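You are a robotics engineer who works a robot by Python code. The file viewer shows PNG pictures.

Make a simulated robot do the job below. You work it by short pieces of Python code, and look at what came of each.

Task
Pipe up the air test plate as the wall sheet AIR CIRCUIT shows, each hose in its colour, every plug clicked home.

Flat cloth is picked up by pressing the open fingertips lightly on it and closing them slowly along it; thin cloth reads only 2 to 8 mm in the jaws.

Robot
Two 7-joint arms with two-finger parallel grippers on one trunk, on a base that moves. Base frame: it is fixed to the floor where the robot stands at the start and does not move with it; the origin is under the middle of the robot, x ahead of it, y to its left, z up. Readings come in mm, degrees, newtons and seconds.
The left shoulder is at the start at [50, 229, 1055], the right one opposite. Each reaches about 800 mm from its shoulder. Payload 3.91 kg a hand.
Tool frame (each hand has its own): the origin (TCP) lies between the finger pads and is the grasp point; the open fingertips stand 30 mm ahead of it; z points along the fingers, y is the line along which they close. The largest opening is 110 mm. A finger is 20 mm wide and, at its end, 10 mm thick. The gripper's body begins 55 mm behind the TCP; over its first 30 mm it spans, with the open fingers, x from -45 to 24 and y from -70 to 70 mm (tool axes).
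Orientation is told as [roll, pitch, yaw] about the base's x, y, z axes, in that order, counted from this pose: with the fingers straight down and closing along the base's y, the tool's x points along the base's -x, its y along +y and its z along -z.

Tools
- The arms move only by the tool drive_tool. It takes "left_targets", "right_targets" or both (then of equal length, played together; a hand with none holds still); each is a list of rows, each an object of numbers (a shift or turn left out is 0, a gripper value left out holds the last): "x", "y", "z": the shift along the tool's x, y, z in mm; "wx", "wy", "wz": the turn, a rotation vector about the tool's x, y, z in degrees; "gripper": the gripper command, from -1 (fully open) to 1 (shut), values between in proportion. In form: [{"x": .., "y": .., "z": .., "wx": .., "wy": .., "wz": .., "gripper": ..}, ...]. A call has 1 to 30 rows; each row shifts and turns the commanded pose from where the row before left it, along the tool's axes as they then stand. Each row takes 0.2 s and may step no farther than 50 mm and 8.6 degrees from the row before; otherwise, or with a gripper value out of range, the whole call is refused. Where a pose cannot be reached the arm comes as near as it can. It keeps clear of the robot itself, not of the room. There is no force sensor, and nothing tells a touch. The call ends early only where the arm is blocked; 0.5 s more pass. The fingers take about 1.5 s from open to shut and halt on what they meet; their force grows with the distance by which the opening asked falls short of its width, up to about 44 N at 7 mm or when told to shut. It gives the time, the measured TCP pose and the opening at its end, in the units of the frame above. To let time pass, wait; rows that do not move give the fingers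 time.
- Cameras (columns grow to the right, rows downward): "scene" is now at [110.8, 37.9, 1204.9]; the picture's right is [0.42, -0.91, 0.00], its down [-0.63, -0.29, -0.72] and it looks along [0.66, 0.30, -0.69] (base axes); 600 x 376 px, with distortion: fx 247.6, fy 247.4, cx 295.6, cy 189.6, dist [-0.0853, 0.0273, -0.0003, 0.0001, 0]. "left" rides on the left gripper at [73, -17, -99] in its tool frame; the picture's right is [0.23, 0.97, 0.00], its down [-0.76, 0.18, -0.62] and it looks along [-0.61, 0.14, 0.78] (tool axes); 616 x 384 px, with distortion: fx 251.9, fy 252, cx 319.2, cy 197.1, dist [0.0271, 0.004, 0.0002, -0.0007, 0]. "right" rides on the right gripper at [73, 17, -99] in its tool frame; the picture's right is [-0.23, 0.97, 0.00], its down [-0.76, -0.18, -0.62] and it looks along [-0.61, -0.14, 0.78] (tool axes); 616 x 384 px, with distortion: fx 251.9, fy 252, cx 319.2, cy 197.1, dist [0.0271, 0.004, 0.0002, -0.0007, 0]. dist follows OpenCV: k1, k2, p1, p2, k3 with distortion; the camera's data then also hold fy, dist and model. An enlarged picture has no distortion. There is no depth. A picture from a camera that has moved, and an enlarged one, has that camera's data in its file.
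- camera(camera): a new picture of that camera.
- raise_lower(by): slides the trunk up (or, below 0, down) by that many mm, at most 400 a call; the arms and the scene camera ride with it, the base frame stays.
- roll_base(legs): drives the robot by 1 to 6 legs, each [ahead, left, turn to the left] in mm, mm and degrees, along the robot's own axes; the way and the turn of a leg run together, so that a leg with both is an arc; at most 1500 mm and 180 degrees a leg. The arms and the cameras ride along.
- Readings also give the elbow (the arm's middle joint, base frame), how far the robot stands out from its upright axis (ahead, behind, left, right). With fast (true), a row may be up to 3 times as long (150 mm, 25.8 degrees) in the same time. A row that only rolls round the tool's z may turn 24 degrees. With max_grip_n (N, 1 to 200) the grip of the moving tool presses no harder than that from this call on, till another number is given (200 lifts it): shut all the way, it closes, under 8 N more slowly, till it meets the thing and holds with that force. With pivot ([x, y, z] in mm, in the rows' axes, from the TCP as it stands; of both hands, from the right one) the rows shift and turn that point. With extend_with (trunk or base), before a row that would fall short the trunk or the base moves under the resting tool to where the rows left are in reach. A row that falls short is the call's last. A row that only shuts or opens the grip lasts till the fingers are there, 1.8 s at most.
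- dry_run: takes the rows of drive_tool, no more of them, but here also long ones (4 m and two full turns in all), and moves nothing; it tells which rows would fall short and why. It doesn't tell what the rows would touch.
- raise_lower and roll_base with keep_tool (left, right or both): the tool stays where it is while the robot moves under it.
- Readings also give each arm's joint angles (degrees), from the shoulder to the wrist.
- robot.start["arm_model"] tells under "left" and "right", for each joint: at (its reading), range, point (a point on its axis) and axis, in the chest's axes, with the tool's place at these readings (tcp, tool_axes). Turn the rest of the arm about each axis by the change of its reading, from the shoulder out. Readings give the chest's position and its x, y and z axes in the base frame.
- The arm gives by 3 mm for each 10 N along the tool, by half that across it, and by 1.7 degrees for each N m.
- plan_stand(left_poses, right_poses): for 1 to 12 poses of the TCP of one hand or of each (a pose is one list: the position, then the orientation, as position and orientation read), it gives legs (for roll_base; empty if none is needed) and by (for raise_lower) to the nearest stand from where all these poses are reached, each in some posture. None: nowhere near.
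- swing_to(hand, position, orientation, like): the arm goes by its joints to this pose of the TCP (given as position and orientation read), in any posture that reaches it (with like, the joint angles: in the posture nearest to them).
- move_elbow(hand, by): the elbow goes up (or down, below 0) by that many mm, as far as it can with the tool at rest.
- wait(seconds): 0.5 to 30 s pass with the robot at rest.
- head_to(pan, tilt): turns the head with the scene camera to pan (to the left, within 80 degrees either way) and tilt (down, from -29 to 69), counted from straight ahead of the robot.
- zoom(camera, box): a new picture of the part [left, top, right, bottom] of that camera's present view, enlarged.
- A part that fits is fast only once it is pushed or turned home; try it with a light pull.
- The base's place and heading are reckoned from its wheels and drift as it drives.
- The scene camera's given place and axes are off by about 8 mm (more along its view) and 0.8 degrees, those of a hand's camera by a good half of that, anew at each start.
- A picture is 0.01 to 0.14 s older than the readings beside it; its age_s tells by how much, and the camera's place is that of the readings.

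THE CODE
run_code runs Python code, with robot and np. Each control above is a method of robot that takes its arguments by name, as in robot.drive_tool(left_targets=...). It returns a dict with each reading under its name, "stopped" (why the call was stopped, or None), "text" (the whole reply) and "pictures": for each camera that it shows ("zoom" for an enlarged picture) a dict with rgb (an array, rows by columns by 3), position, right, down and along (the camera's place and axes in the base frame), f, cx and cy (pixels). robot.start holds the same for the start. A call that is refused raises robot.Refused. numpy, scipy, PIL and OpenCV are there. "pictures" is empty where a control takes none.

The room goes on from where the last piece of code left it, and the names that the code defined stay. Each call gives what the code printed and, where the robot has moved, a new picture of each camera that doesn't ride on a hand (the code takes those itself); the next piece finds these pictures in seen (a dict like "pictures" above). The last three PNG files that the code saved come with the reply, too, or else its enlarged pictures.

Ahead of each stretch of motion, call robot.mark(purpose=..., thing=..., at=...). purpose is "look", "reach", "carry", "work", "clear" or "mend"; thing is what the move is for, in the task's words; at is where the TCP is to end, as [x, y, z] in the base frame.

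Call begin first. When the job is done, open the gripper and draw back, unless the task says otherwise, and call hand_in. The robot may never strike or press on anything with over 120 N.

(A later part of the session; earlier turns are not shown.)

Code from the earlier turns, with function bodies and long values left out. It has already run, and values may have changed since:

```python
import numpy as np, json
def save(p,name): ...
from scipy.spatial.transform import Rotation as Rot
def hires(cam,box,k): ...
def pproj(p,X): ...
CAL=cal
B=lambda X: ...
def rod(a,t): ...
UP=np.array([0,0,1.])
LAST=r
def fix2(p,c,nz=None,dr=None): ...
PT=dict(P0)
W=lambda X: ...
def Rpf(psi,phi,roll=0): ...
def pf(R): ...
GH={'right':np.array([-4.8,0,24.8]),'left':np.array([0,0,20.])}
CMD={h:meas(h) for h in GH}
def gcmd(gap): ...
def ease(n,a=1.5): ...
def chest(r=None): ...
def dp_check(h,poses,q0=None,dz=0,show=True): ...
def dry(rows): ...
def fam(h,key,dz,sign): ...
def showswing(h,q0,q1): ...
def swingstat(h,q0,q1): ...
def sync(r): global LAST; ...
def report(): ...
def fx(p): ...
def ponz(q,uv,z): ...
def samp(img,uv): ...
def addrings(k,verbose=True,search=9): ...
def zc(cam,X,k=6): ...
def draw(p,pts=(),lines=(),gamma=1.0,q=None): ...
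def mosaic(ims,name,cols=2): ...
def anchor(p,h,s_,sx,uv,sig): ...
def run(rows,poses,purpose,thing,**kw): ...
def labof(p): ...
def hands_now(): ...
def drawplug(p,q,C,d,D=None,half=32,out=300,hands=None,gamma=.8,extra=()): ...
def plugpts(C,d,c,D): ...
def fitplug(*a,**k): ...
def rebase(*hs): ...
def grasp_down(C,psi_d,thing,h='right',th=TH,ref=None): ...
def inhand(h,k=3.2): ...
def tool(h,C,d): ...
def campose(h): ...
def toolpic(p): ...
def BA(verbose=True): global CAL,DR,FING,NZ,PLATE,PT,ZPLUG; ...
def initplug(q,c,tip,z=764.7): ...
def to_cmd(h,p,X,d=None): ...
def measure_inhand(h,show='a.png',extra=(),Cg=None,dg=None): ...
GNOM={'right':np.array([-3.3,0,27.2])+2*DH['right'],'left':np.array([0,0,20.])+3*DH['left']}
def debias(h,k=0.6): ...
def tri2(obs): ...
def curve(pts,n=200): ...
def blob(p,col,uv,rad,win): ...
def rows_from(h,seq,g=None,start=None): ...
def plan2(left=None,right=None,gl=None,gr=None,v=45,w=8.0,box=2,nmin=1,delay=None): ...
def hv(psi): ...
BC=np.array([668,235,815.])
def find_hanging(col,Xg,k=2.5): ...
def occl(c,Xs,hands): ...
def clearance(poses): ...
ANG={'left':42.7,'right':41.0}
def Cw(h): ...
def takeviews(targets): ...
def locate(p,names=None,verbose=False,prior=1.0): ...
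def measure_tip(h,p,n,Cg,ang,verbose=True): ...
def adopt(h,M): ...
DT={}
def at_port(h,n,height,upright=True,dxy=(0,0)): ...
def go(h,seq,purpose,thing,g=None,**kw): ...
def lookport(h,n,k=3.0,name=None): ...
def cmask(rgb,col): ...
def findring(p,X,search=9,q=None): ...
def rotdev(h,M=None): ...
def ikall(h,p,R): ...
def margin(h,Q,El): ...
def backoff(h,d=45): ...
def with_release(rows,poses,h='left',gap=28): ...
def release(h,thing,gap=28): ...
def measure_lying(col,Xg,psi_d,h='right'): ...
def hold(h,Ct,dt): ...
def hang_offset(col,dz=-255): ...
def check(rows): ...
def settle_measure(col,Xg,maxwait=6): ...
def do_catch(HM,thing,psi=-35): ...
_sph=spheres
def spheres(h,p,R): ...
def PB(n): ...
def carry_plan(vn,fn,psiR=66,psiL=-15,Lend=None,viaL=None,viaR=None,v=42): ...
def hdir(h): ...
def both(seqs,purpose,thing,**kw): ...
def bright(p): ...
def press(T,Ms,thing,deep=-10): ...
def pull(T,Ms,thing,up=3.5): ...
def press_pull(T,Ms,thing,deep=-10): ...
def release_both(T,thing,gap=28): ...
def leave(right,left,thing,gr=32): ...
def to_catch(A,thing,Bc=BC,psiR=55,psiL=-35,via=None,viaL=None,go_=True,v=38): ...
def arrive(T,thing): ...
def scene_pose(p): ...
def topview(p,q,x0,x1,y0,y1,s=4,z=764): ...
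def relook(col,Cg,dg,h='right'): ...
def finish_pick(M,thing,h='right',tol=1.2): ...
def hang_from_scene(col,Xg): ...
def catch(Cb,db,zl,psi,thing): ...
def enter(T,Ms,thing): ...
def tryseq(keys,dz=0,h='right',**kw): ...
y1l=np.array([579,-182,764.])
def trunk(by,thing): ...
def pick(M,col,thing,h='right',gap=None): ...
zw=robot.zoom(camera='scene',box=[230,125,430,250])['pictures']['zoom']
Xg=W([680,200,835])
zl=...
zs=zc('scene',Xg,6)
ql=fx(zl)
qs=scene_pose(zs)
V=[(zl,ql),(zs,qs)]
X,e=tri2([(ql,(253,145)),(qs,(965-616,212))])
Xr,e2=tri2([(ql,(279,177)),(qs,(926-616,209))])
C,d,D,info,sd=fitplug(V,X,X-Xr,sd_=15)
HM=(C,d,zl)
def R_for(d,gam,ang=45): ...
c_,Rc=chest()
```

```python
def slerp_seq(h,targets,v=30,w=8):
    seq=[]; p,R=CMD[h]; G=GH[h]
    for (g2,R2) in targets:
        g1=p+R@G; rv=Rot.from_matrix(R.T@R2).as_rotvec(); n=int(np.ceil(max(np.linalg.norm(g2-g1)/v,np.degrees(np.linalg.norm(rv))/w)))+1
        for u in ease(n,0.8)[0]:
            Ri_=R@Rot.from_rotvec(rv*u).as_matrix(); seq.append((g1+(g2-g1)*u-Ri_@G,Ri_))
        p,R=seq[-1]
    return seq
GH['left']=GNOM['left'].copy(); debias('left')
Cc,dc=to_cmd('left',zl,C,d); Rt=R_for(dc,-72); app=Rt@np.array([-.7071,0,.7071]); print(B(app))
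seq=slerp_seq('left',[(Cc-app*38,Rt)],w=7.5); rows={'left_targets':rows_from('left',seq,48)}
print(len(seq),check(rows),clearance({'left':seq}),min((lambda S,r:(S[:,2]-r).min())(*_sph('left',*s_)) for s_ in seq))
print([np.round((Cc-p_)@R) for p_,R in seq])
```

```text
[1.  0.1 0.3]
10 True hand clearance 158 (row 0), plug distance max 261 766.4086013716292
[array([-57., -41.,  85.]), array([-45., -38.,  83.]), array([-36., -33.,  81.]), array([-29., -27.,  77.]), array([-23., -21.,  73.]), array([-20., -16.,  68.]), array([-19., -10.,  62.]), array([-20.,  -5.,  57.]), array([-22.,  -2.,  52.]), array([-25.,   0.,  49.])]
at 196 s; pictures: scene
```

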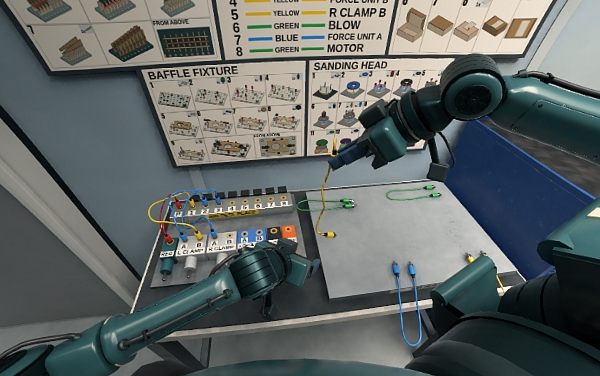

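```python
run(rows,{'left':seq},'reach','yellow hose, second plug'); report()
zl=zc('left',C,2.5); zs=zc('scene',C,6); V=[(zl,fx(zl)),(zs,scene_pose(zs))]
C,d,D,info,sd=fitplug(V,C,d,sd_=10); tp,tR=toolpic(zl); print(B(C),B(d)*100,info,'tool',(C-tp)@tR,(d@tR).round(2)*100)
mosaic([drawplug(p,q,C,d,out=385) for p,q in V],'a.png')
```

```text
left G [638.3 176.1 811.6] pf [ 51.3  33.3 -78.2] dev [ 1.7  0.5 -0.6] gap 47.6 q [ 27  -7 -82  76 -49 -29 134] el [306. 542. 881.]
right G [ 646.   197.1 1069.9] pf [55.3 45.  -0.1] dev [-2.   0.1 -2.1] gap 12.2 q [105  96 -88 138  95 -58   8] el [ 399. -181. 1152.]
t 200.0 chest [ 187.5  315.1 1155. ]
[673.2 180.6 822.9] [ 36.6 -88.2 -29.8] ['28/39', '18/30'] tool [-25.   -1.   47.7] [ 55. -18.  82.]
at 200 s; pictures: scene, a.png
```

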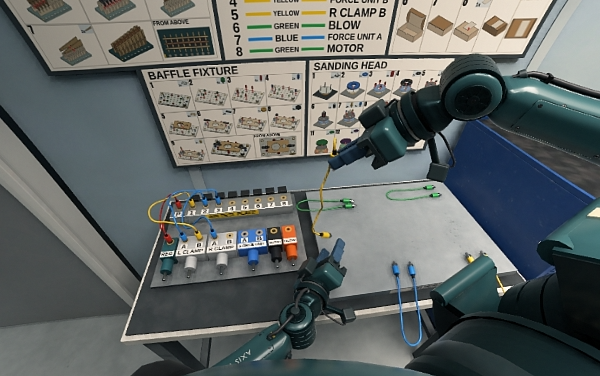

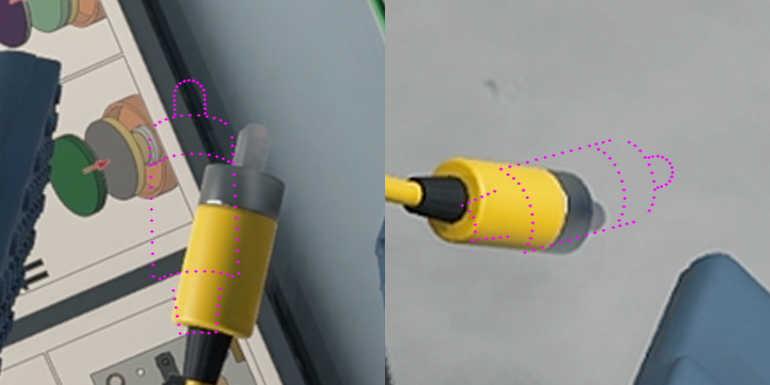

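```python
def fit_free(col,Cg,dg):
    zl=zc('left',Cg,2.5); zs=zc('scene',Cg,6); ql=fx(zl); qs=fix2(zs,CAL['scene'],NZSC); sc=ql['f']/((Cg-ql['position'])@ql['along'])
    a=blob(zl,col,pproj(ql,Cg)[0],int(sc*4),sc*30); b=blob(zs,col,pproj(qs,Cg)[0],9,100); X,e=tri2([(ql,a),(qs,b)]); V=[(zl,ql),(zs,qs)]
    C,d,D,info,sd=fitplug(V,X+dg*1.5,dg,sd_=8); return C,d,zl,info,V
NZSC=locate(zc('scene',W([800,400,782]),3))[2]
C,d=HM[0],HM[1]
sync(robot.wait(seconds=5)); S_=[]
for i in range(4):
    o=fit_free('yellow',C,d); S_.append(o); print(LAST['t'],B(o[0]),B(o[1])*100,o[3])
    if i<3: sync(robot.wait(seconds=0.5+0.15*i))
mosaic([drawplug(p,q,o[0],o[1],out=385) for p,q in o[4]],'a.png')
```

```text
205.3 [673.9 186.6 821.9] [ 22.2 -80.8 -54.5] ['70/73', '68/77']
205.9 [674.1 184.5 822.1] [ 22.3 -81.3 -53.8] ['69/72', '68/77']
206.8 [674.  186.1 822. ] [ 22.  -81.1 -54.2] ['71/73', '68/77']
207.6 [673.9 185.3 822.1] [ 22.2 -81.1 -54.1] ['71/72', '69/77']
at 208 s; pictures: scene, a.png
```

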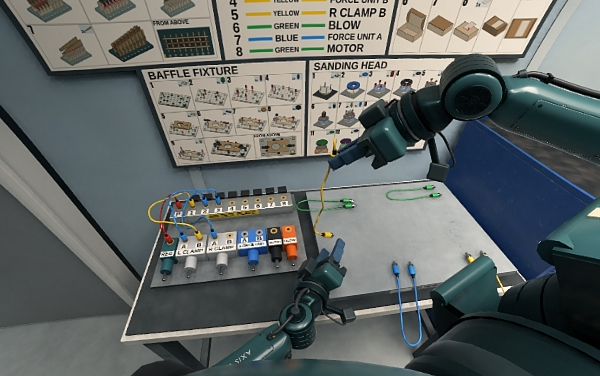

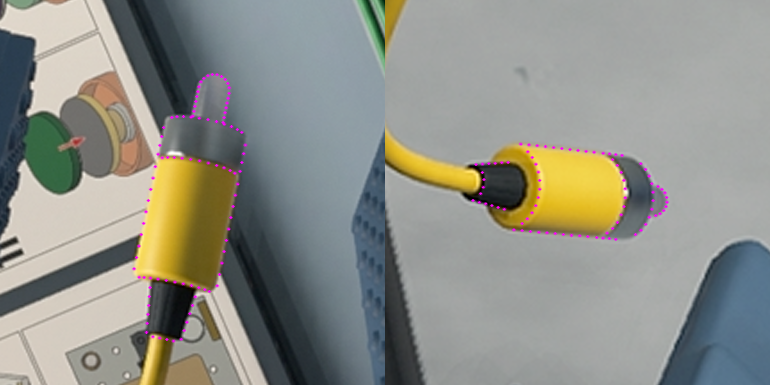

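```python
C=np.mean([o[0] for o in S_],0); d=S_[-1][1]; zl=S_[-1][2]
Cc,dc=to_cmd('left',zl,C,d); Rt=CMD['left'][1]; print((dc@Rt)*100); app=Rt@np.array([-.7071,0,.7071])
seq=[(Cc-app*s_-Rt@GH['left'],Rt) for s_ in(29,17,6,0)]; rr=rows_from('left',seq,(34,.5))+[{'gripper':1.0}]
run({'left_targets':rr},{'left':seq+seq[-1:]},'reach','yellow hose, second plug'); report()
CtL,dtL,imL=measure_inhand('left'); hold('left',CtL,dtL)
CtR,dtR,imR=measure_inhand('right',Cg=GH['right'].copy(),dg=DT['right']); mosaic([imL,imR],'a.png')
```

```text
[71.   3.6 70.3]
left G [674.2 185.2 822. ] pf [ 51.4  33.4 -78.2] dev [ 1.4  0.8 -0.5] gap 12.5 q [ 31  -8 -80  72 -45 -25 133] el [326. 542. 894.]
right G [ 645.9  197.  1070. ] pf [55.3 45.  -0.1] dev [-2. -0. -2.] gap 12.2 q [105  96 -88 138  95 -58   8] el [ 399. -181. 1152.]
t 209.4 chest [ 187.5  315.1 1155. ]
left in hand [ 2.1 -0.1 22.2] along 0.0 up -0.0 angle 42.9 side -0.1 ['47/48'] [0.8 0.2 0.1 0.9 1.3]
right in hand [-4.   0.  26.1] along 0.0 up 0.3 angle 39.4 side 0.0 ['33/35'] [0.4 0.7 0.3 0.4 1.6]
at 209 s; pictures: scene, a.png
```

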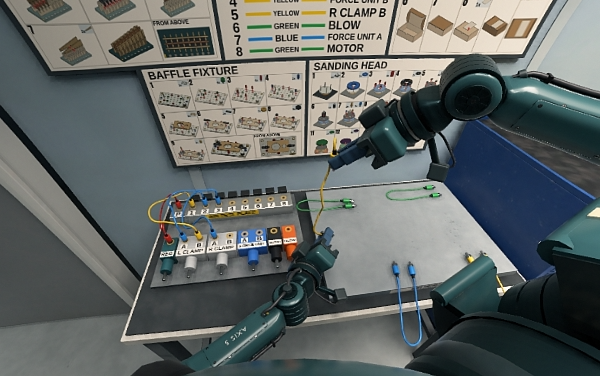

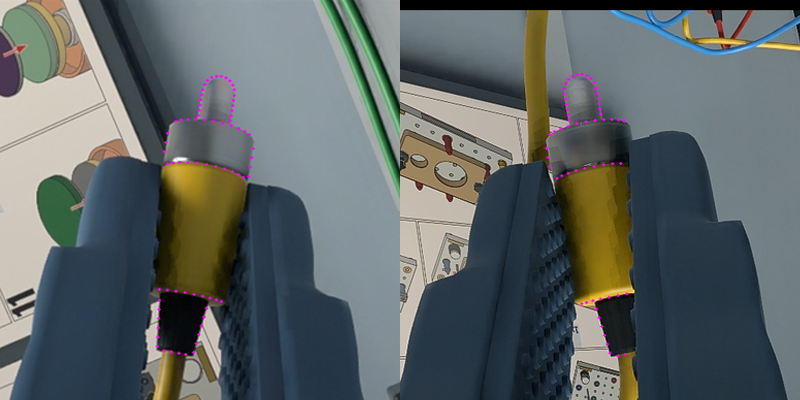

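```python
def endclear(vn,fn,psiR,psiL,hR=39,hL=39):
    P={}
    for h,n,ps,z in(('right',vn,psiR,hR),('left',fn,psiL,hL)):
        R=Rpf(ps,90-ANG[h]); P[h]=[(PT[n]+UP*z-R@GH[h],R)]
    c_,Rc=chest(); o=ikall('right',(P['right'][0][0]-c_)@Rc,Rc.T@P['right'][0][1])
    return clearance(P)[:20],None if o is None else round(o[0][0,3])
for vn,fn in(('v4','f6'),('v6','f8'),('v8','f7')):
    for pr_ in(68,78,88): print(vn,fn,pr_,[endclear(vn,fn,pr_,pl_,17,17) for pl_ in(-30,-15)])
```

```text
v4 f6 68 [('hand clearance 33 (r', 53), ('hand clearance 32 (r', 53)]
v4 f6 78 [('hand clearance 45 (r', 41), ('hand clearance 45 (r', 41)]
v4 f6 88 [('hand clearance 54 (r', 14), ('hand clearance 54 (r', 14)]
v6 f8 68 [('hand clearance 33 (r', 61), ('hand clearance 32 (r', 61)]
v6 f8 78 [('hand clearance 45 (r', 50), ('hand clearance 45 (r', 50)]
v6 f8 88 [('hand clearance 54 (r', 33), ('hand clearance 54 (r', 33)]
v8 f7 68 [('hand clearance 79 (r', 64), ('hand clearance 79 (r', 64)]
v8 f7 78 [('hand clearance 93 (r', 52), ('hand clearance 93 (r', 52)]
v8 f7 88 [('hand clearance 102 (', 37), ('hand clearance 102 (', 37)]
at 209 s; pictures: none, as the robot has not moved
```

```python
ANG['right']=40.3; DT['right']=np.array([np.cos(np.radians(40.3)),0,np.sin(np.radians(40.3))])
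rows,poses=carry_plan('v4','f6',75,-20,viaL=[[665,240,850,18,48,-42],[680,330,850,-18,47,-3]],viaR=[[715,215,1050,60,46],[830,330,930,73,49]])
print(min((lambda S,r:(S[:,2]-r).min())(*_sph('left',*s_)) for s_ in poses['left']))
for i in range(0,len(poses['left']),2): print(i,B(poses['left'][i][0]+poses['left'][i][1]@GH['left']).round(),np.round(pf(poses['left'][i][1])),B(poses['right'][i][0]).round())
```

```text
hand clearance 43 (row 12), plug distance max 244 True
782.0042529067965
0 [673. 187. 824.] [ 50.  35. -76.] [ 647.  182. 1083.]
2 [668. 202. 836.] [ 40.  41. -65.] [ 706.  200. 1061.]
4 [666. 227. 847.] [ 25.  47. -49.] [ 763.  236. 1021.]
6 [666. 261. 850.] [  7.  48. -31.] [805. 282. 972.]
8 [673. 304. 850.] [-10.  48. -12.] [835. 333. 918.]
10 [710. 344. 836.] [-19.  47.  -1.] [856. 386. 863.]
12 [739. 355. 821.] [-20.  47.  -0.] [862. 414. 835.]
at 209 s; pictures: scene
```

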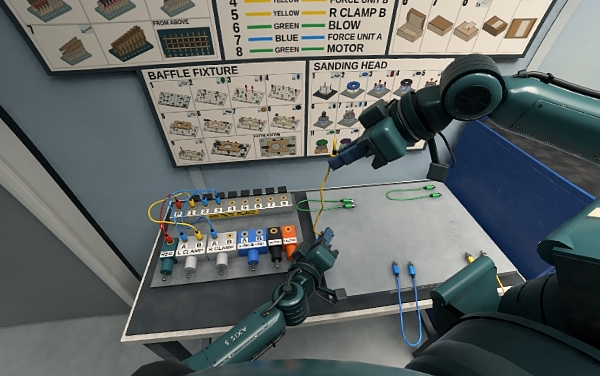

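```python
T={'right':'v4','left':'f6'}
Ms=arrive(T,'yellow hose to port 4 and FORCE UNIT B')
```

```text
left G [739.9 353.1 820.2] pf [-19.9  46.8  -0.3] dev [ 0.7 -2.2 -0.7] gap 12.5 q [  79    0 -112   78   33  -39   73] el [ 444.  637. 1087.]
right G [868.8 435.8 819.8] pf [75.  49.6  0.1] dev [ 0.7  0.4 -1.2] gap 12.2 q [ 69  26 -88  48 125 -35 -61] el [ 606.   96. 1053.]
t 212.5 chest [ 186.7  314.9 1156.3]
right ['v3', 'v4', 'v5'] slip [ 0.3  0.  -0.3] ang 39.3 ['27/29'] | collar-port [ 0.4 -0.6 20.5] | tool-cmd [ 0.6  0.2 -1.3] read-cmd [ 0.7  0.4 -1.2] gap 12.2
left ['f4', 'v4', 'f5', 'v5', 'f6', 'v6', 'f7', 'f8', 'v8'] slip [-0.2 -0.1  0.2] ang 42.5 ['48/52'] | collar-port [-0.1 -1.6 21.3] | tool-cmd [-0.1 -1.4 -0.7] read-cmd [ 0.7 -2.2 -0.7] gap 12.5
at 212 s; pictures: scene, a.png
```

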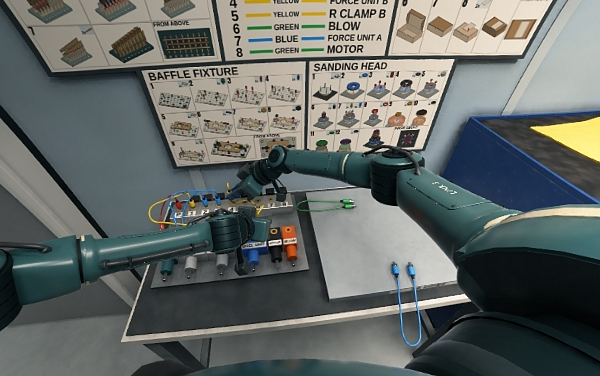

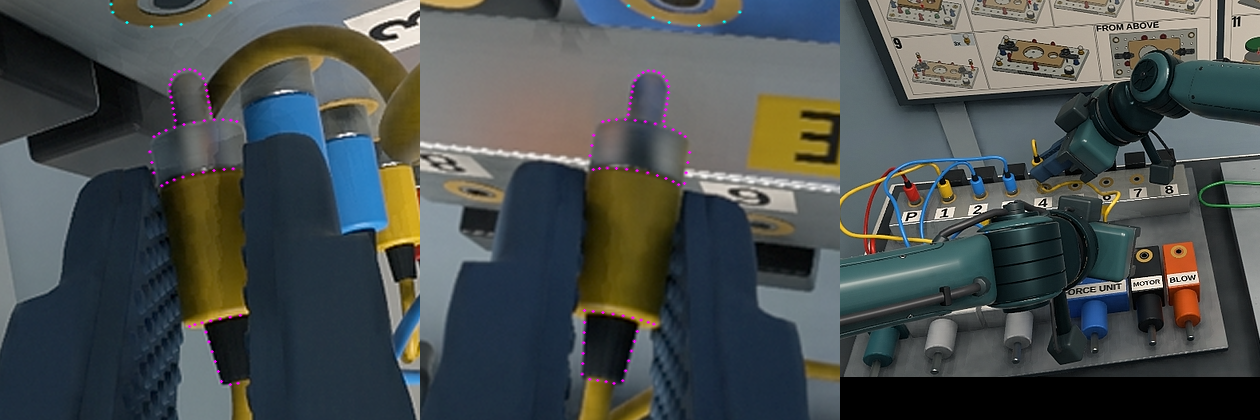

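```python
a_=hires('right',[180,0,616,260],2.0); b_=zc('scene',PT['v4']+W([-10,-25,20]),6); c_=zc('left',PT['v5']+UP*20,2.5)
save(dict(rgb=bright(a_)),'a.png'); mosaic([b_['rgb'],bright(c_)],'b.png')
```

```text
at 212 s; pictures: a.png, b.png
```

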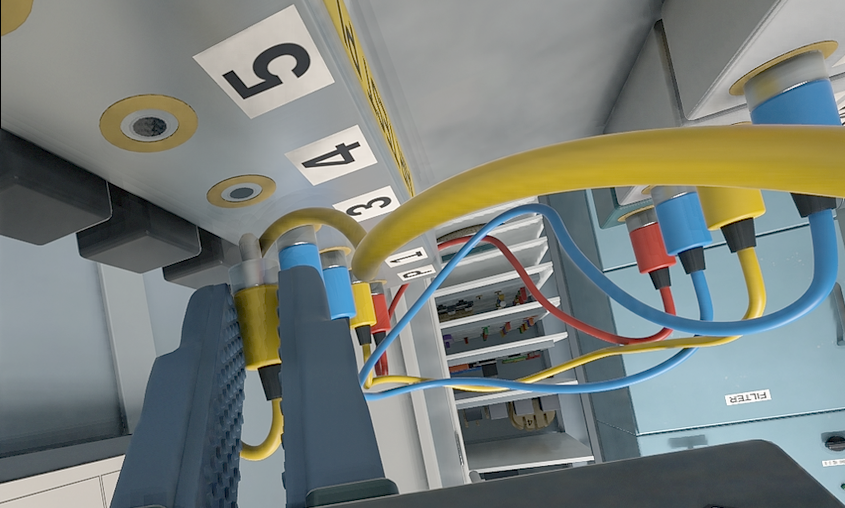

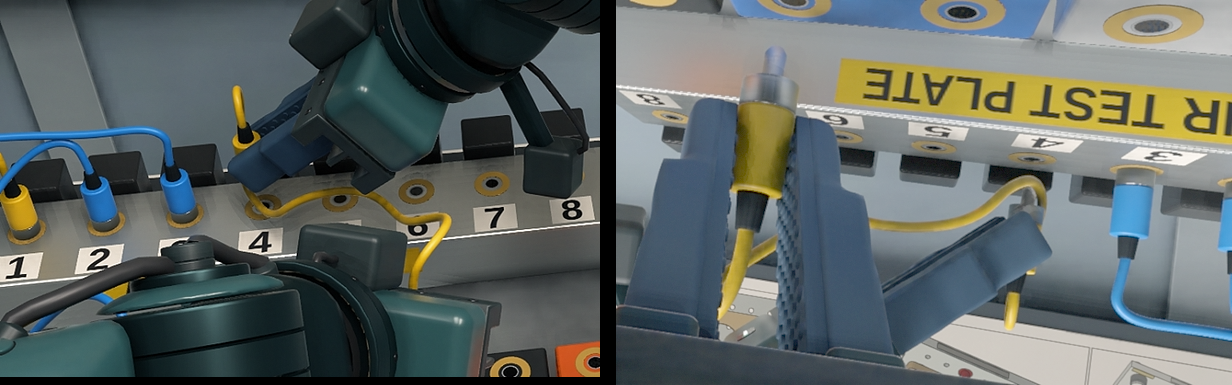

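```python
qa=locate(a_)[0]; qc=locate(c_)[0]; qb=fix2(b_,CAL['scene'],NZSC)
cb=curve([(247,188),(252,203),(268,213),(290,203),(320,194),(350,191),(380,200),(405,220),(440,217),(443,230),(420,255),(412,285)],300)
tp,tR=Ms['right']['tp'],Ms['right']['tR']; Cc=tp+tR@Ms['right']['Ct']; hW=W(hv(75)); yW=tR[:,1]
for uv in[(425,200),(423,186),(412,181),(395,190),(375,208),(340,222),(300,227),(262,224)]:
    r=[tri2([(qc,uv),(qb,c)]) for c in cb]; e=np.array([a[1] for a in r])
    print(uv,[(i,B(r[i][0]-PT['v4']).round(),round(e[i],1),'h,y',round((r[i][0]-Cc)@hW),round((r[i][0]-Cc)@yW)) for i in range(0,299) if (i==0 or e[i]<=e[i-1]) and e[i]<e[i+1] and e[i]<2.5])
```

```text
(425, 200) [(3, array([-7.,  4., 18.]), np.float64(0.2), 'h,y', 3, 8)]
(423, 186) [(0, array([ 4.,  6., 10.]), np.float64(0.6), 'h,y', 7, -2), (16, array([-11.,   2.,  13.]), np.float64(0.0), 'h,y', 0, 12)]
(412, 181) [(29, array([-18.,  -3.,  14.]), np.float64(0.1), 'h,y', -8, 17)]
(395, 190) [(40, array([-25., -10.,  19.]), np.float64(0.1), 'h,y', -16, 22)]
(375, 208) [(52, array([-31., -17.,  28.]), np.float64(0.0), 'h,y', -24, 26)]
(340, 222) [(75, array([-34., -28.,  35.]), np.float64(0.1), 'h,y', -36, 26)]
(300, 227) [(103, array([-37., -42.,  40.]), np.float64(0.1), 'h,y', -50, 25)]
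(262, 224) [(131, array([-40., -56.,  41.]), np.float64(0.1), 'h,y', -64, 25)]
at 212 s; pictures: none, as the robot has not moved
```

```python
adopt('left',Ms['left']); pl=90-ANG['left']
rows,poses=plan2(left=[[700,400,880,-20,pl],[675,500,945,-20,pl]],v=40,box=2); print(clearance(poses))
if check(rows):
    run(rows,poses,'mend','yellow hose, clear of port 4'); report()
    MR=lookport('right','v4',k=2.0); a_=zc('right',PT['v4']+UP*25,1.6); b_=zc('scene',PT['v4']+W([-30,0,50]),3.5)
    mosaic([bright(a_),b_['rgb']],'a.png')
```

```text
hand clearance 43 (row 0), plug distance max 238
left G [672.4 501.5 944.4] pf [-19.9  47.4  -0.2] dev [-2.7  1.6 -0.7] gap 12.5 q [ 100   32 -113  112   46  -39   65] el [ 357.  781. 1192.]
right G [868.5 435.9 819.6] pf [75.  49.6  0.1] dev [ 0.4  0.5 -1.4] gap 12.2 q [ 69  27 -88  49 124 -35 -60] el [ 605.   92. 1052.]
t 214.3 chest [ 187.2  315.5 1151.3]
right ['v0', 'v3', 'v4', 'v5'] slip [ 0.3  0.  -0.2] ang 39.5 ['29/31'] | collar-port [-0.1 -0.5 20.4] | tool-cmd [ 0.1  0.1 -1.5] read-cmd [ 0.4  0.5 -1.4] gap 12.2
at 214 s; pictures: scene, a.png
```

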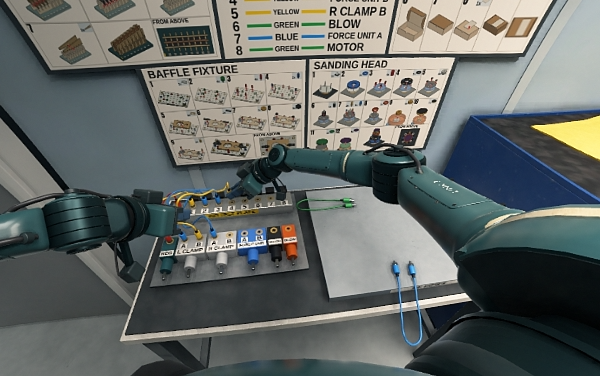

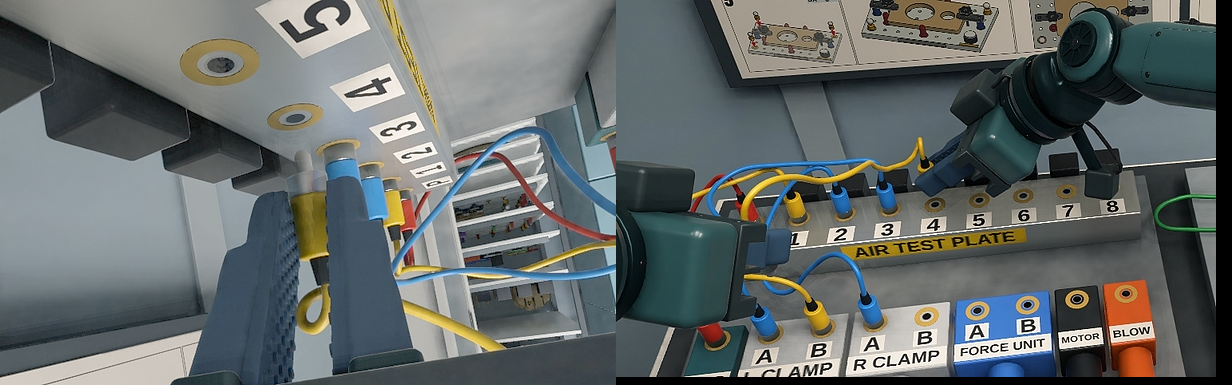

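```python
def insert(T,Ms,thing):
    Ms=enter(T,Ms,thing)
    if all(Ms[h]['collar'][2]<7.4 for h in T): return press_pull(T,Ms,thing)
    print('CHECK ENTRY'); return Ms
T={'right':'v4'}
Ms=insert(T,{'right':MR},'yellow plug in port 4')
```

```text
right ['v0', 'v3', 'v4', 'v5'] slip [ 0.1  0.1 -0.1] ang 39.6 ['32/34'] | collar-port [-0.  -0.1  8.2] | tool-cmd [0.4 1.2 5.5] read-cmd [0.5 0.5 4.2] gap 12.2
[(array([ 0.1, -0.3,  0. ]), array([ 0.1, -0.4,  0. ]))]
CHECK ENTRY
at 216 s; pictures: scene, a.png
```

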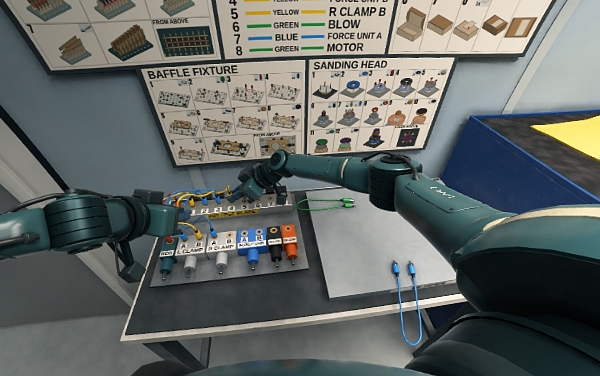

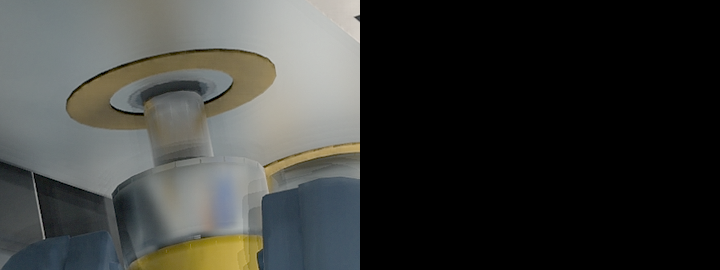

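```python
hh=hdir('right')
go('right',[at_port('right','v4',z,dxy=-e*hh) for z,e in((6.5,2.2),(6,3.0),(3.5,2.9),(1.5,2.6))],'work','yellow plug into port 4')
Ms['right']=lookport('right','v4',k=2.2); print(rotdev('right',Ms['right']))
if Ms['right']['collar'][2]<7.3: Ms=press_pull(T,Ms,'yellow plug in port 4')
else: mosaic([bright(zc('right',PT['v4']+UP*3,6))[60:330,130:490]],'a.png',1)
```

```text
right ['v3', 'v4', 'v5'] slip [ 0.   0.1 -0.4] ang 39.0 ['38/38'] | collar-port [-0.6 -1.3  6.2] | tool-cmd [0.4 1.4 4.3] read-cmd [0.1 1.3 4.4] gap 12.3
(array([ 0. , -0.4,  0.1]), array([-0. , -0.5,  0. ]))
right ['v4', 'v5'] slip [-0.4  0.1  0.1] ang 39.5 ['34/37'] | collar-port [-0.3 -0.4  0.2] | tool-cmd [ 0.1 -0.4  9.6] read-cmd [1.7 0.  9.8] gap 12.3
right ['v4', 'v5'] slip [-0.   0.2 -0.4] ang 38.6 ['33/35'] | collar-port [-0.6 -1.   0.3] | tool-cmd [ 0.   0.3 -4.2] read-cmd [ 0.4  1.  -4.5] gap 12.3
HOLDS [(array([0.2, 0.8, 0.1]), array([0.2, 0.8, 0. ]))]
at 219 s; pictures: scene, a.png
```

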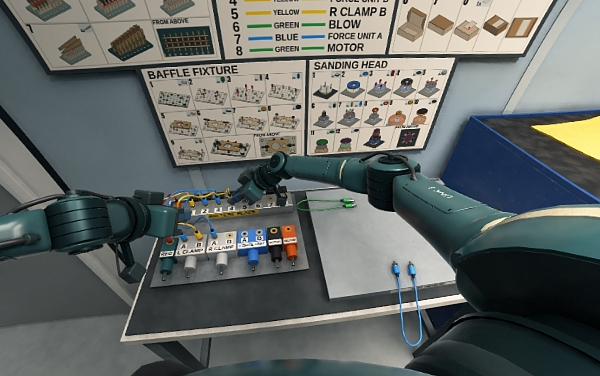

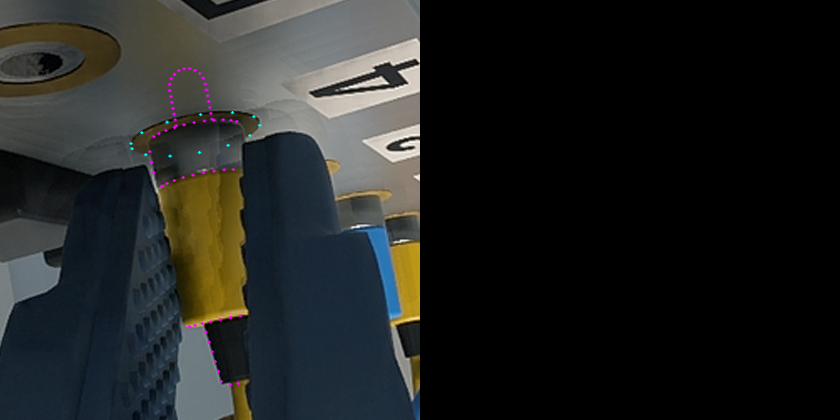

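```python
release_both(T,'yellow plug in port 4'); debias('left')
F_=PB('f6')
rows,poses=plan2(right=[backoff('right',55),[780,220,925,88,20],[680,-80,900,140,-30],[*(y1l+[0,0,55]),181,-42]],left=[[690,420,880,-20,pl],[715,362,835,-20,pl],[*(F_+[0,0,39]),-20,pl]],gr=(32,.3),box=2,delay={'left':6})
print(clearance(poses))
poses={h:poses[h] for h in('right','left')}
if check(rows):
    T={'left':'f6'}; Ms=arrive(T,'yellow plug to FORCE UNIT B')
```

```text
hand clearance 166 (row 0), plug distance max 561
left G [740.1 353.  822.1] pf [-20.   47.4  -0.1] dev [ 0.7 -2.2  1. ] gap 12.5 q [  79    1 -111   79   33  -39   73] el [ 444.  636. 1086.]
right G [ 578.3 -182.   818.5] pf [-179.1  -42.1   -0.3] dev [-0.7 -0.1 -0.5] gap 31.9 q [  73  130 -122  113   52   -3 -148] el [ 228. -178. 1200.]
t 224.5 chest [ 186.8  315.1 1151.1]
left ['f4', 'v4', 'f5', 'v5', 'f6', 'f7', 'f8', 'v8'] slip [ 0.  -0.   0.1] ang 42.4 ['48/53'] | collar-port [ 0.9  0.2 23.2] | tool-cmd [0.7 0.3 1.2] read-cmd [ 0.7 -2.2  1. ] gap 12.5
at 225 s; pictures: scene, a.png
```

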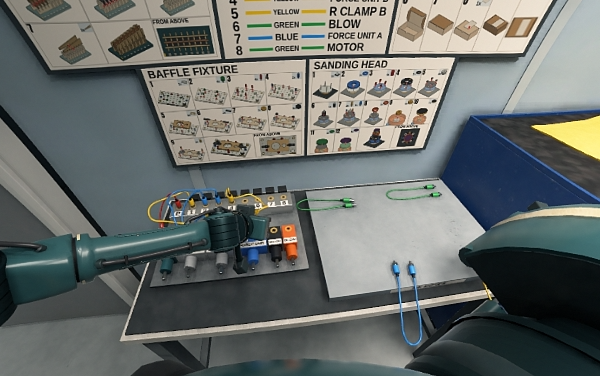

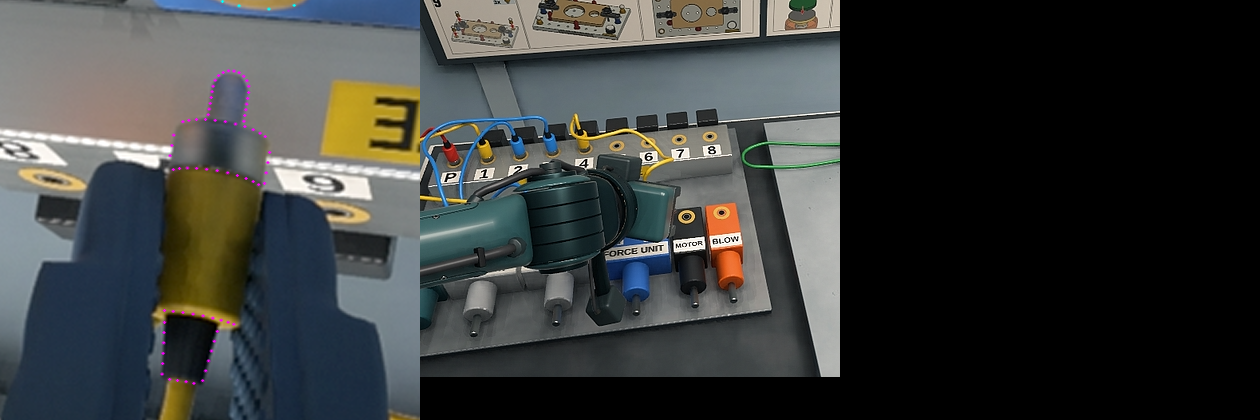

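```python
Ms=insert(T,Ms,'yellow plug in FORCE UNIT B')
```

```text
left ['v4', 'f5', 'v5', 'f6', 'f7', 'f8', 'v8'] slip [-0.1  0.   0. ] ang 42.2 ['45/54'] | collar-port [-0.8  0.4  5.6] | tool-cmd [ 0.1 -0.2  2. ] read-cmd [ 0.8 -1.3  0.7] gap 12.5
[(array([-0.3, -0.2,  0.2]), array([-0.3, -0.3,  0.3]))]
left ['v4', 'f5', 'v5', 'f6', 'f7', 'f8', 'v8'] slip [ 0.5 -0.  -0.4] ang 40.9 ['41/54'] | collar-port [-1.6  0.6 -0.2] | tool-cmd [-1.4  0.3  9.8] read-cmd [ 0.  -0.8  9.2] gap 12.5
left ['v4', 'f5', 'v5', 'f6', 'f7', 'f8'] slip [ 0.4 -0.  -0.3] ang 41.4 ['40/55'] | collar-port [-1.3  0.5 -0.1] | tool-cmd [ 0.9 -0.5 -3.5] read-cmd [ 2.2 -1.6 -4.1] gap 12.5
HOLDS [(array([-0.2,  0.3,  0.1]), array([-0. ,  0.4,  0.1]))]
at 228 s; pictures: scene, a.png
```

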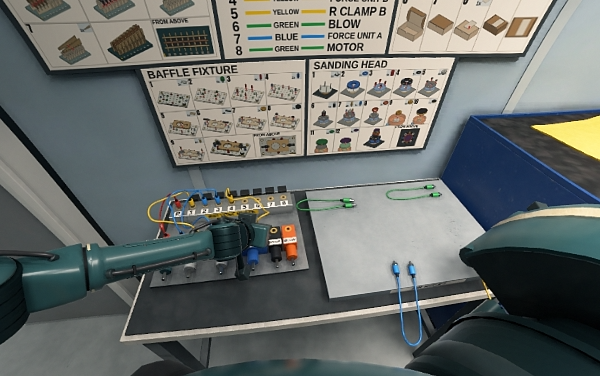

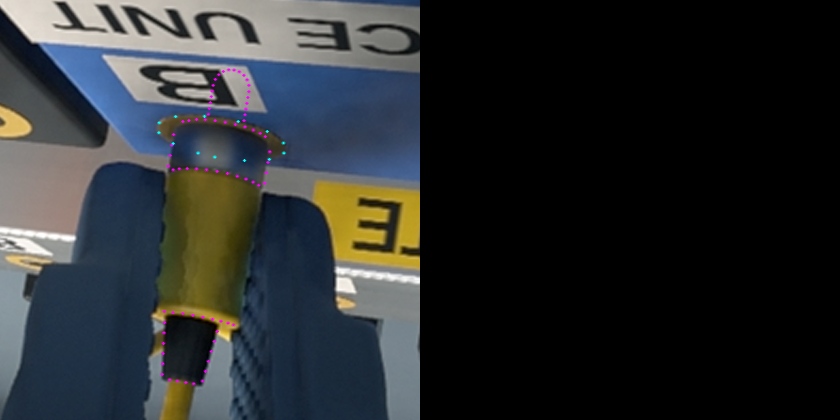

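```python
release_both(T,'yellow plug in FORCE UNIT B')
rows,poses=plan2(left=[backoff('left'),[625,370,850,-25,45]],gl=(44,.6),box=2); run(rows,poses,'clear','yellow plug in FORCE UNIT B'); debias('left'); debias('right')
ML_=measure_lying('yellow',W(y1l),1)
c_=zc('left',W([820,380,810]),2.2); b_=zc('scene',W([820,380,810]),6)
mosaic([ML_['p']['rgb'],ML_['im'],bright(c_),b_['rgb']],'a.png',2)
```

```text
plug [ 573.6 -184.3  764.6] dir -0.6 rise 1.8 ['69/72'] [0.1 0.1 0.7 0.8 1.4] pic-cmd [0.5 0.4 0. ]
at 230 s; pictures: scene, a.png
```

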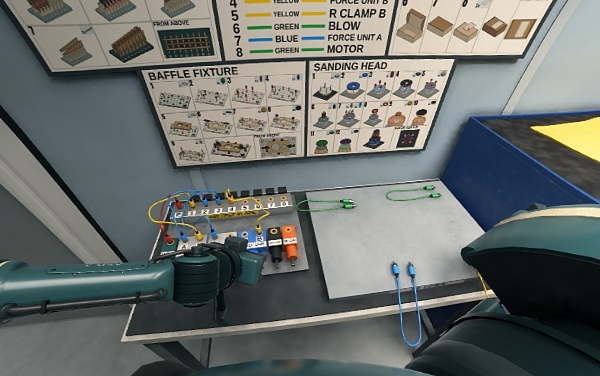

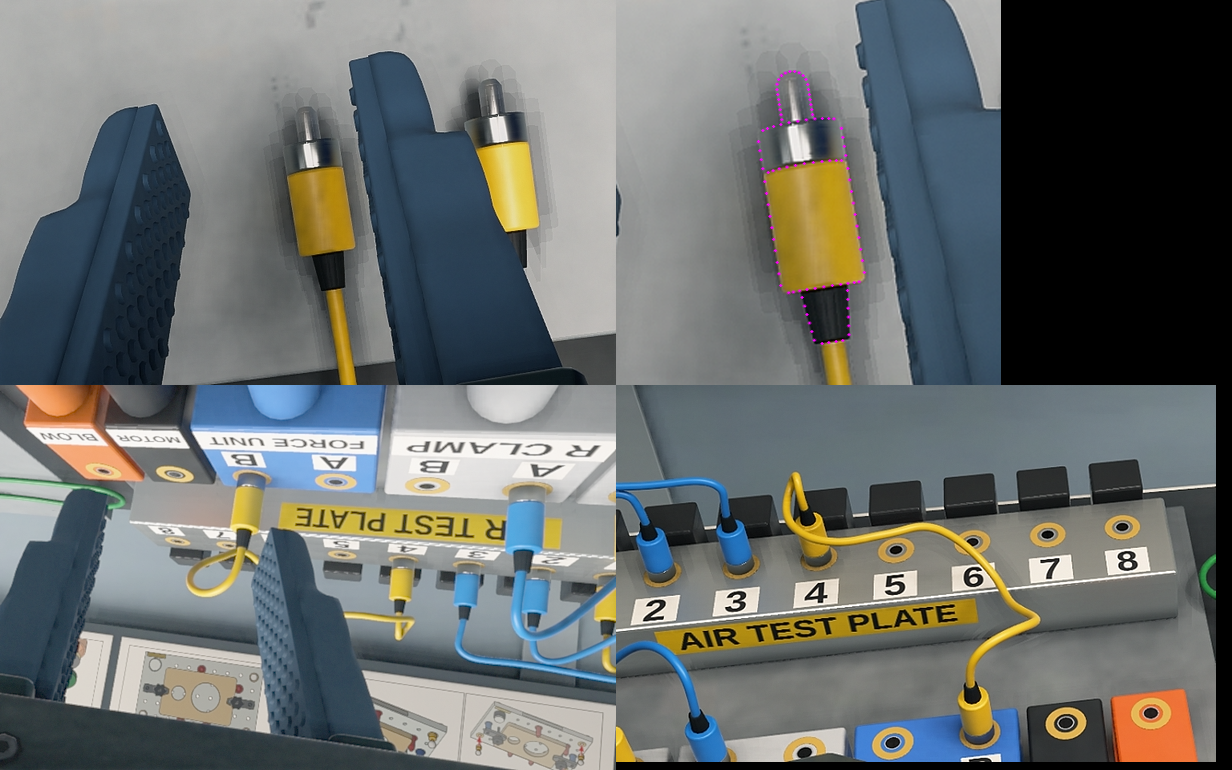

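```python
qc=locate(c_)[0]; qb=scene_pose(b_)
cb=curve(np.array([(805,512),(795,476),(787,505),(800,532),(840,540),(900,528),(940,533),(975,562),(1005,598),(1037,620),(1010,635),(980,655),(970,685)])-[616,385],400)
for uv in[(400,625),(399,637),(412,622),(385,617),(350,616),(252,558),(235,553),(210,562),(192,578),(198,594),(225,585),(241,555)]:
    uv=(uv[0],uv[1]-385); r=[tri2([(qc,uv),(qb,c)]) for c in cb]; e=np.array([a[1] for a in r])
    print(uv,[(i,B(r[i][0]).round()) for i in range(1,399) if e[i]<=e[i-1] and e[i]<e[i+1] and e[i]<2.])
print([(i,cb[i].round()) for i in range(0,400,33)])
```

```text
(400, 240) [(22, array([883., 439., 824.])), (76, array([839., 437., 831.]))]
(399, 252) [(34, array([874., 439., 834.])), (71, array([835., 436., 839.]))]
(412, 237) [(56, array([866., 444., 824.]))]
(385, 232) [(98, array([834., 427., 828.]))]
(350, 231) [(131, array([827., 407., 831.]))]
(252, 173) [(264, array([815., 345., 803.]))]
(235, 168) [(285, array([800., 338., 805.])), (362, array([762., 347., 815.]))]
(210, 177) [(300, array([781., 329., 816.])), (336, array([765., 334., 820.]))]
(192, 193) [(307, array([765., 325., 830.])), (328, array([756., 328., 831.]))]
(198, 209) [(295, array([762., 331., 838.])), (344, array([742., 337., 842.]))]
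(225, 200) [(277, array([782., 339., 828.])), (384, array([730., 352., 838.]))]
(241, 170) [(277, array([805., 340., 805.])), (384, array([747., 354., 819.]))]
[(0, array([189., 127.])), (33, array([179.,  91.])), (66, array([173., 131.])), (99, array([201., 152.])), (132, array([241., 153.])), (165, array([279., 143.])), (198, array([318., 147.])), (231, array([349., 167.])), (264, array([375., 197.])), (297, array([406., 223.])), (330, array([409., 243.])), (363, array([371., 263.])), (396, array([354., 296.]))]
at 230 s; pictures: 850_zoom.png
```

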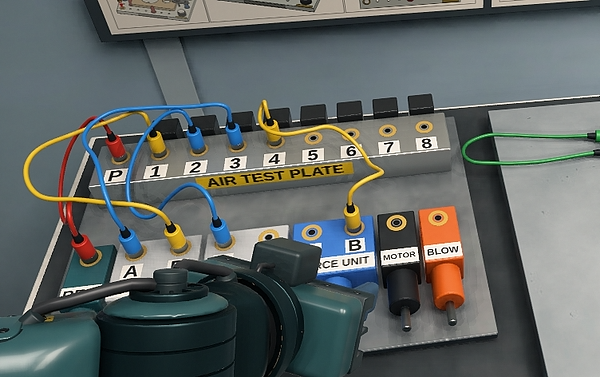

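```python
M2=pick(ML_,'yellow','yellow hose plug (port 5)')
for via in([[585,-182,870,170,-30],[610,-175,980,120,15],[640,-150,1085,75,46],[660,30,1085,58,46]],):
    print(to_catch([650,197,1072],'yellow hose',via=via,go_=False))
```

```text
pick at [ 572.9 -184.9  764.2] -180.6
plug [ 573.5 -185.3  765.6] from grip point: along -0.0 up 0.5 side -0.9 yaw 0.6 ['72/75'] [0.2 0.1 0.5]
left G [624.2 365.3 849.7] pf [-24.8  44.6   0.1] dev [-0.1 -2.5  0. ] gap 43.4 q [  83   13 -112  109   27  -52   80] el [ 421.  698. 1108.]
right G [ 572.7 -186.5  764.3] pf [179.1 -42.4   0.1] dev [-0.4 -1.5 -0.1] gap 12.0 q [  92  131 -137  107   44   -6 -149] el [ 211. -178. 1136.]
t 231.7 chest [ 185.6  315.8 1155.2]
right in hand [-2.7 -0.  27. ] along -0.1 up 0.5 angle 39.2 side -0.1 ['34/37'] [0.2 0.2 0.7 0.9 1.3]
hand clearance 159 (row 32), plug distance max 568
True
at 232 s; pictures: scene, a.png
```

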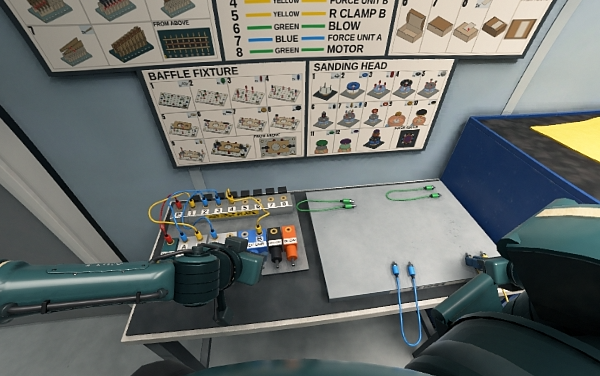

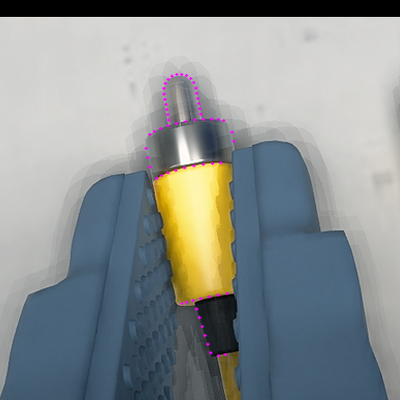

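```python
via=[[590,-185,870,170,-30],[615,-185,980,120,15],[640,-165,1085,75,46],[660,30,1085,58,46]]
t=tryseq(via+[[650,197,1072,55,45],[835,290,930,78,50],[868,395,790,82,50]]); print(t)
if 'every row' in t[1] and to_catch([650,197,1072],'yellow hose',via=via):
    sync(robot.wait(seconds=1.5)); save(zc('left',W(BC),2.2),'a.png')
```

```text
(37, 'every row is in reach')
hand clearance 159 (row 32), plug distance max 581
left G [625.  268.3 820.7] pf [-35.3  44.8   0.4] dev [2.  1.6 0.8] gap 43.4 q [  79   -1 -114   96   28  -46   74] el [ 447.  627. 1087.]
right G [ 650.   199.5 1073.6] pf [55.2 45.2  0.2] dev [0.1 2.4 1.6] gap 11.9 q [ 21 119 -18 137 115 -30  -3] el [ 372. -152. 1296.]
t 239.6 chest [ 186.5  315.4 1154.4]
at 243 s; pictures: scene, a.png
```

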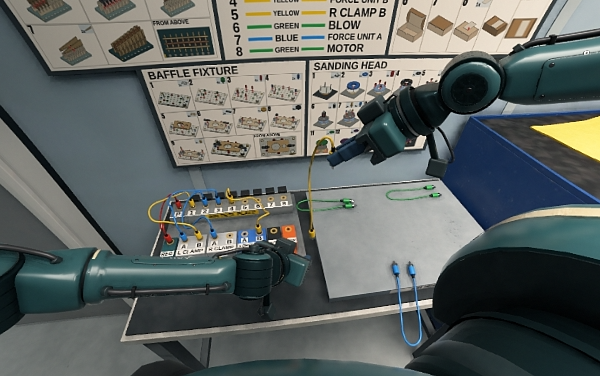

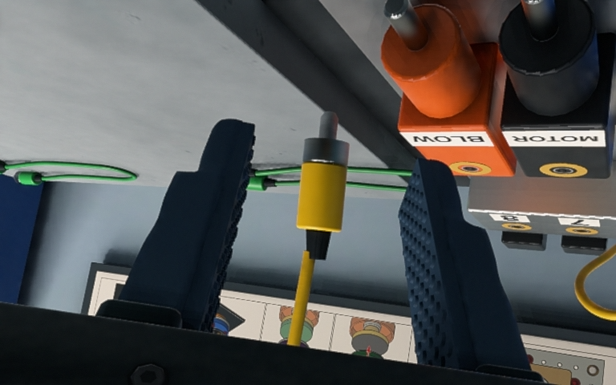

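```python
def settle(col,Cg,dg=-UP,tol=2.5,maxn=8):
    global NZSC
    NZSC=locate(zc('scene',W([800,400,782]),3))[2]; S_=[]
    for i in range(maxn):
        try: o=fit_free(col,Cg,dg)
        except Exception as e: print('no fit'); sync(robot.wait(seconds=0.75)); continue
        S_.append(o); Cg=o[0]; print(LAST['t'],B(o[0]),B(o[1])*100,o[3])
        if len(S_)>=3:
            sp=np.ptp([o[0] for o in S_[-3:]],axis=0).max()
            if sp<tol: break
            sync(robot.wait(seconds=min(4,0.5+sp*.3)))
        else: sync(robot.wait(seconds=0.5+0.2*i))
    o=S_[-1]; mosaic([drawplug(p,q,o[0],o[1],out=385) for p,q in o[4]],'a.png')
    return np.mean([o[0] for o in S_[-3:]],0),o[1],o[2]
HM=settle('yellow',W(BC))
```

```text
241.5 [669.2 202.7 815.9] [-17.2  -8.  -98.2] ['9/12', '47/74']
no fit
no fit
no fit
no fit
267.4 [659.5 238.1 818.4] [ -5.6  -5.6 -99.7] ['70/77', '64/76']
268.9 [659.6 238.  818.3] [ -5.9  -5.7 -99.7] ['72/77', '67/76']
272.9 [659.6 238.  818.3] [ -5.9  -5.7 -99.7] ['72/77', '67/76']
at 273 s; pictures: scene, a.png
```

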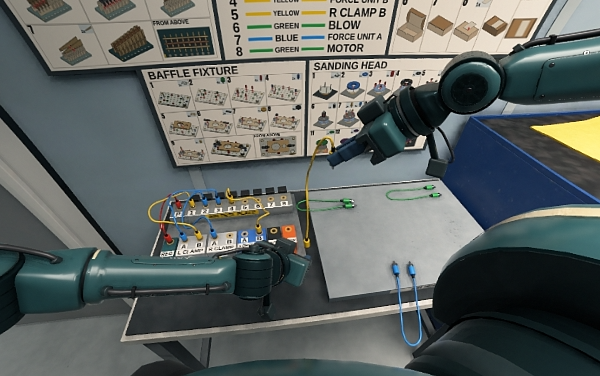

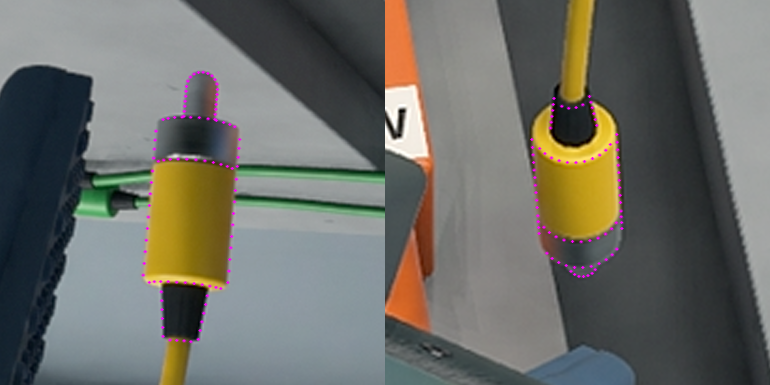

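```python
do_catch(HM,'yellow hose, second plug')
def setang(h,a): ANG[h]=a; DT[h]=np.array([np.cos(np.radians(a)),0,np.sin(np.radians(a))])
setang('right',40); setang('left',max(ANG['left'],41.5))
rows,poses=carry_plan('v5','f4',80,-12,viaL=[[648,310,860,-28,45],[665,400,862,-16,48],[700,433,840,-12,48]],viaR=[[720,220,1060,62,46],[820,290,985,76,49],[860,355,885,80,50]])
```

```text
catch at [660.  236.1 817.5] tilt -0.8 ahead 48
left G [660.  237.3 817.9] pf [-35.   44.4   0. ] dev [0.  1.2 0.4] gap 12.4 q [  78   -9 -113   83   35  -41   69] el [ 455.  585. 1087.]
right G [ 649.9  199.  1073.5] pf [55.2 45.2  0.2] dev [0.  1.9 1.5] gap 12.0 q [ 22 119 -18 137 115 -30  -3] el [ 372. -153. 1296.]
t 274.7 chest [ 186.5  315.5 1154.4]
left in hand [ 0.9 -0.2 22.7] along -0.5 up -1.3 angle 42.1 side 0.0 ['45/51'] [0.9 0.2 0.4 1.5 0.5]
right in hand [-2.4 -0.1 27.1] along 0.3 up 0.2 angle 37.5 side -0.2 ['36/39'] [0.4 0.7 0.3 0.4 1.5]
hand clearance 97 (row 12), plug distance max 252 True
at 275 s; pictures: scene, a.png
```

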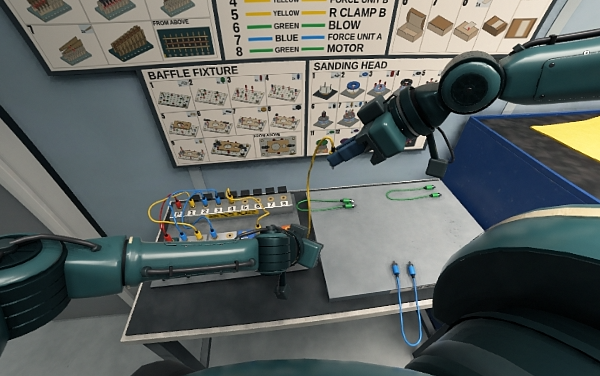

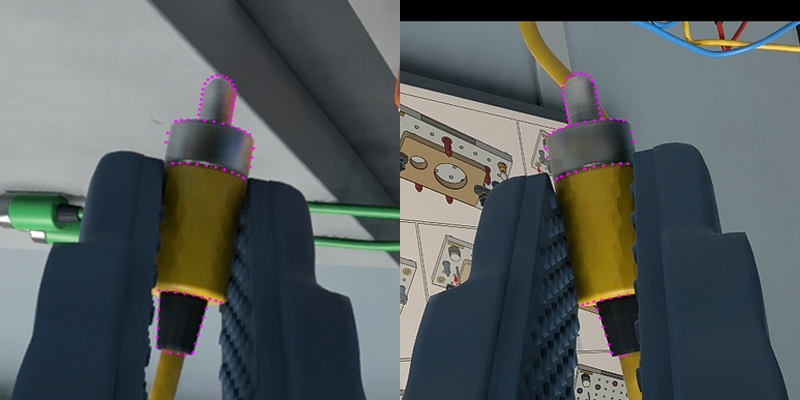

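```python
setang('right',39)
rows,poses=carry_plan('v5','f4',77,-12,viaL=[[648,310,860,-28,45],[665,400,862,-16,48],[700,433,840,-12,48]],viaR=[[720,220,1060,62,46],[820,290,985,74,49],[858,355,885,77,51]])
T={'right':'v5','left':'f4'}
Ms=arrive(T,'yellow hose to port 5 and R CLAMP B')
mosaic([bright(zc('right',PT['v5']+UP*25,1.6)),bright(zc('left',PT['v7']+UP*25,2.0))],'b.png')
```

```text
hand clearance 93 (row 12), plug distance max 252 True
left G [739.1 434.6 822.1] pf [-11.9  47.9  -0.2] dev [-0.1 -0.6  1.1] gap 12.4 q [  79   11 -111   85   28  -42   79] el [ 424.  687. 1090.]
right G [870.7 395.7 821. ] pf [76.4 50.8  0.3] dev [2.5 0.3 0.1] gap 12.0 q [ 50  24 -38  51  84 -56 -60] el [570.  88. 978.]
t 278.4 chest [ 186.5  315.4 1154.5]
right ['v0', 'v3', 'v4', 'v5', 'v6'] slip [ 0.5  0.1 -0.5] ang 38.2 ['35/35'] | collar-port [ 1.1 -0.5 20.4] | tool-cmd [ 1.5  0.5 -1.5] read-cmd [2.5 0.3 0.1] gap 12.0
left ['f2', 'f3', 'v3', 'f4', 'f5', 'f6', 'v6', 'v7'] slip [ 0.1 -0.   0.2] ang 40.6 ['43/53'] | collar-port [-1.2  0.8 22.8] | tool-cmd [-0.8  0.9  1. ] read-cmd [-0.1 -0.6  1.1] gap 12.4
at 278 s; pictures: scene, a.png, b.png
```

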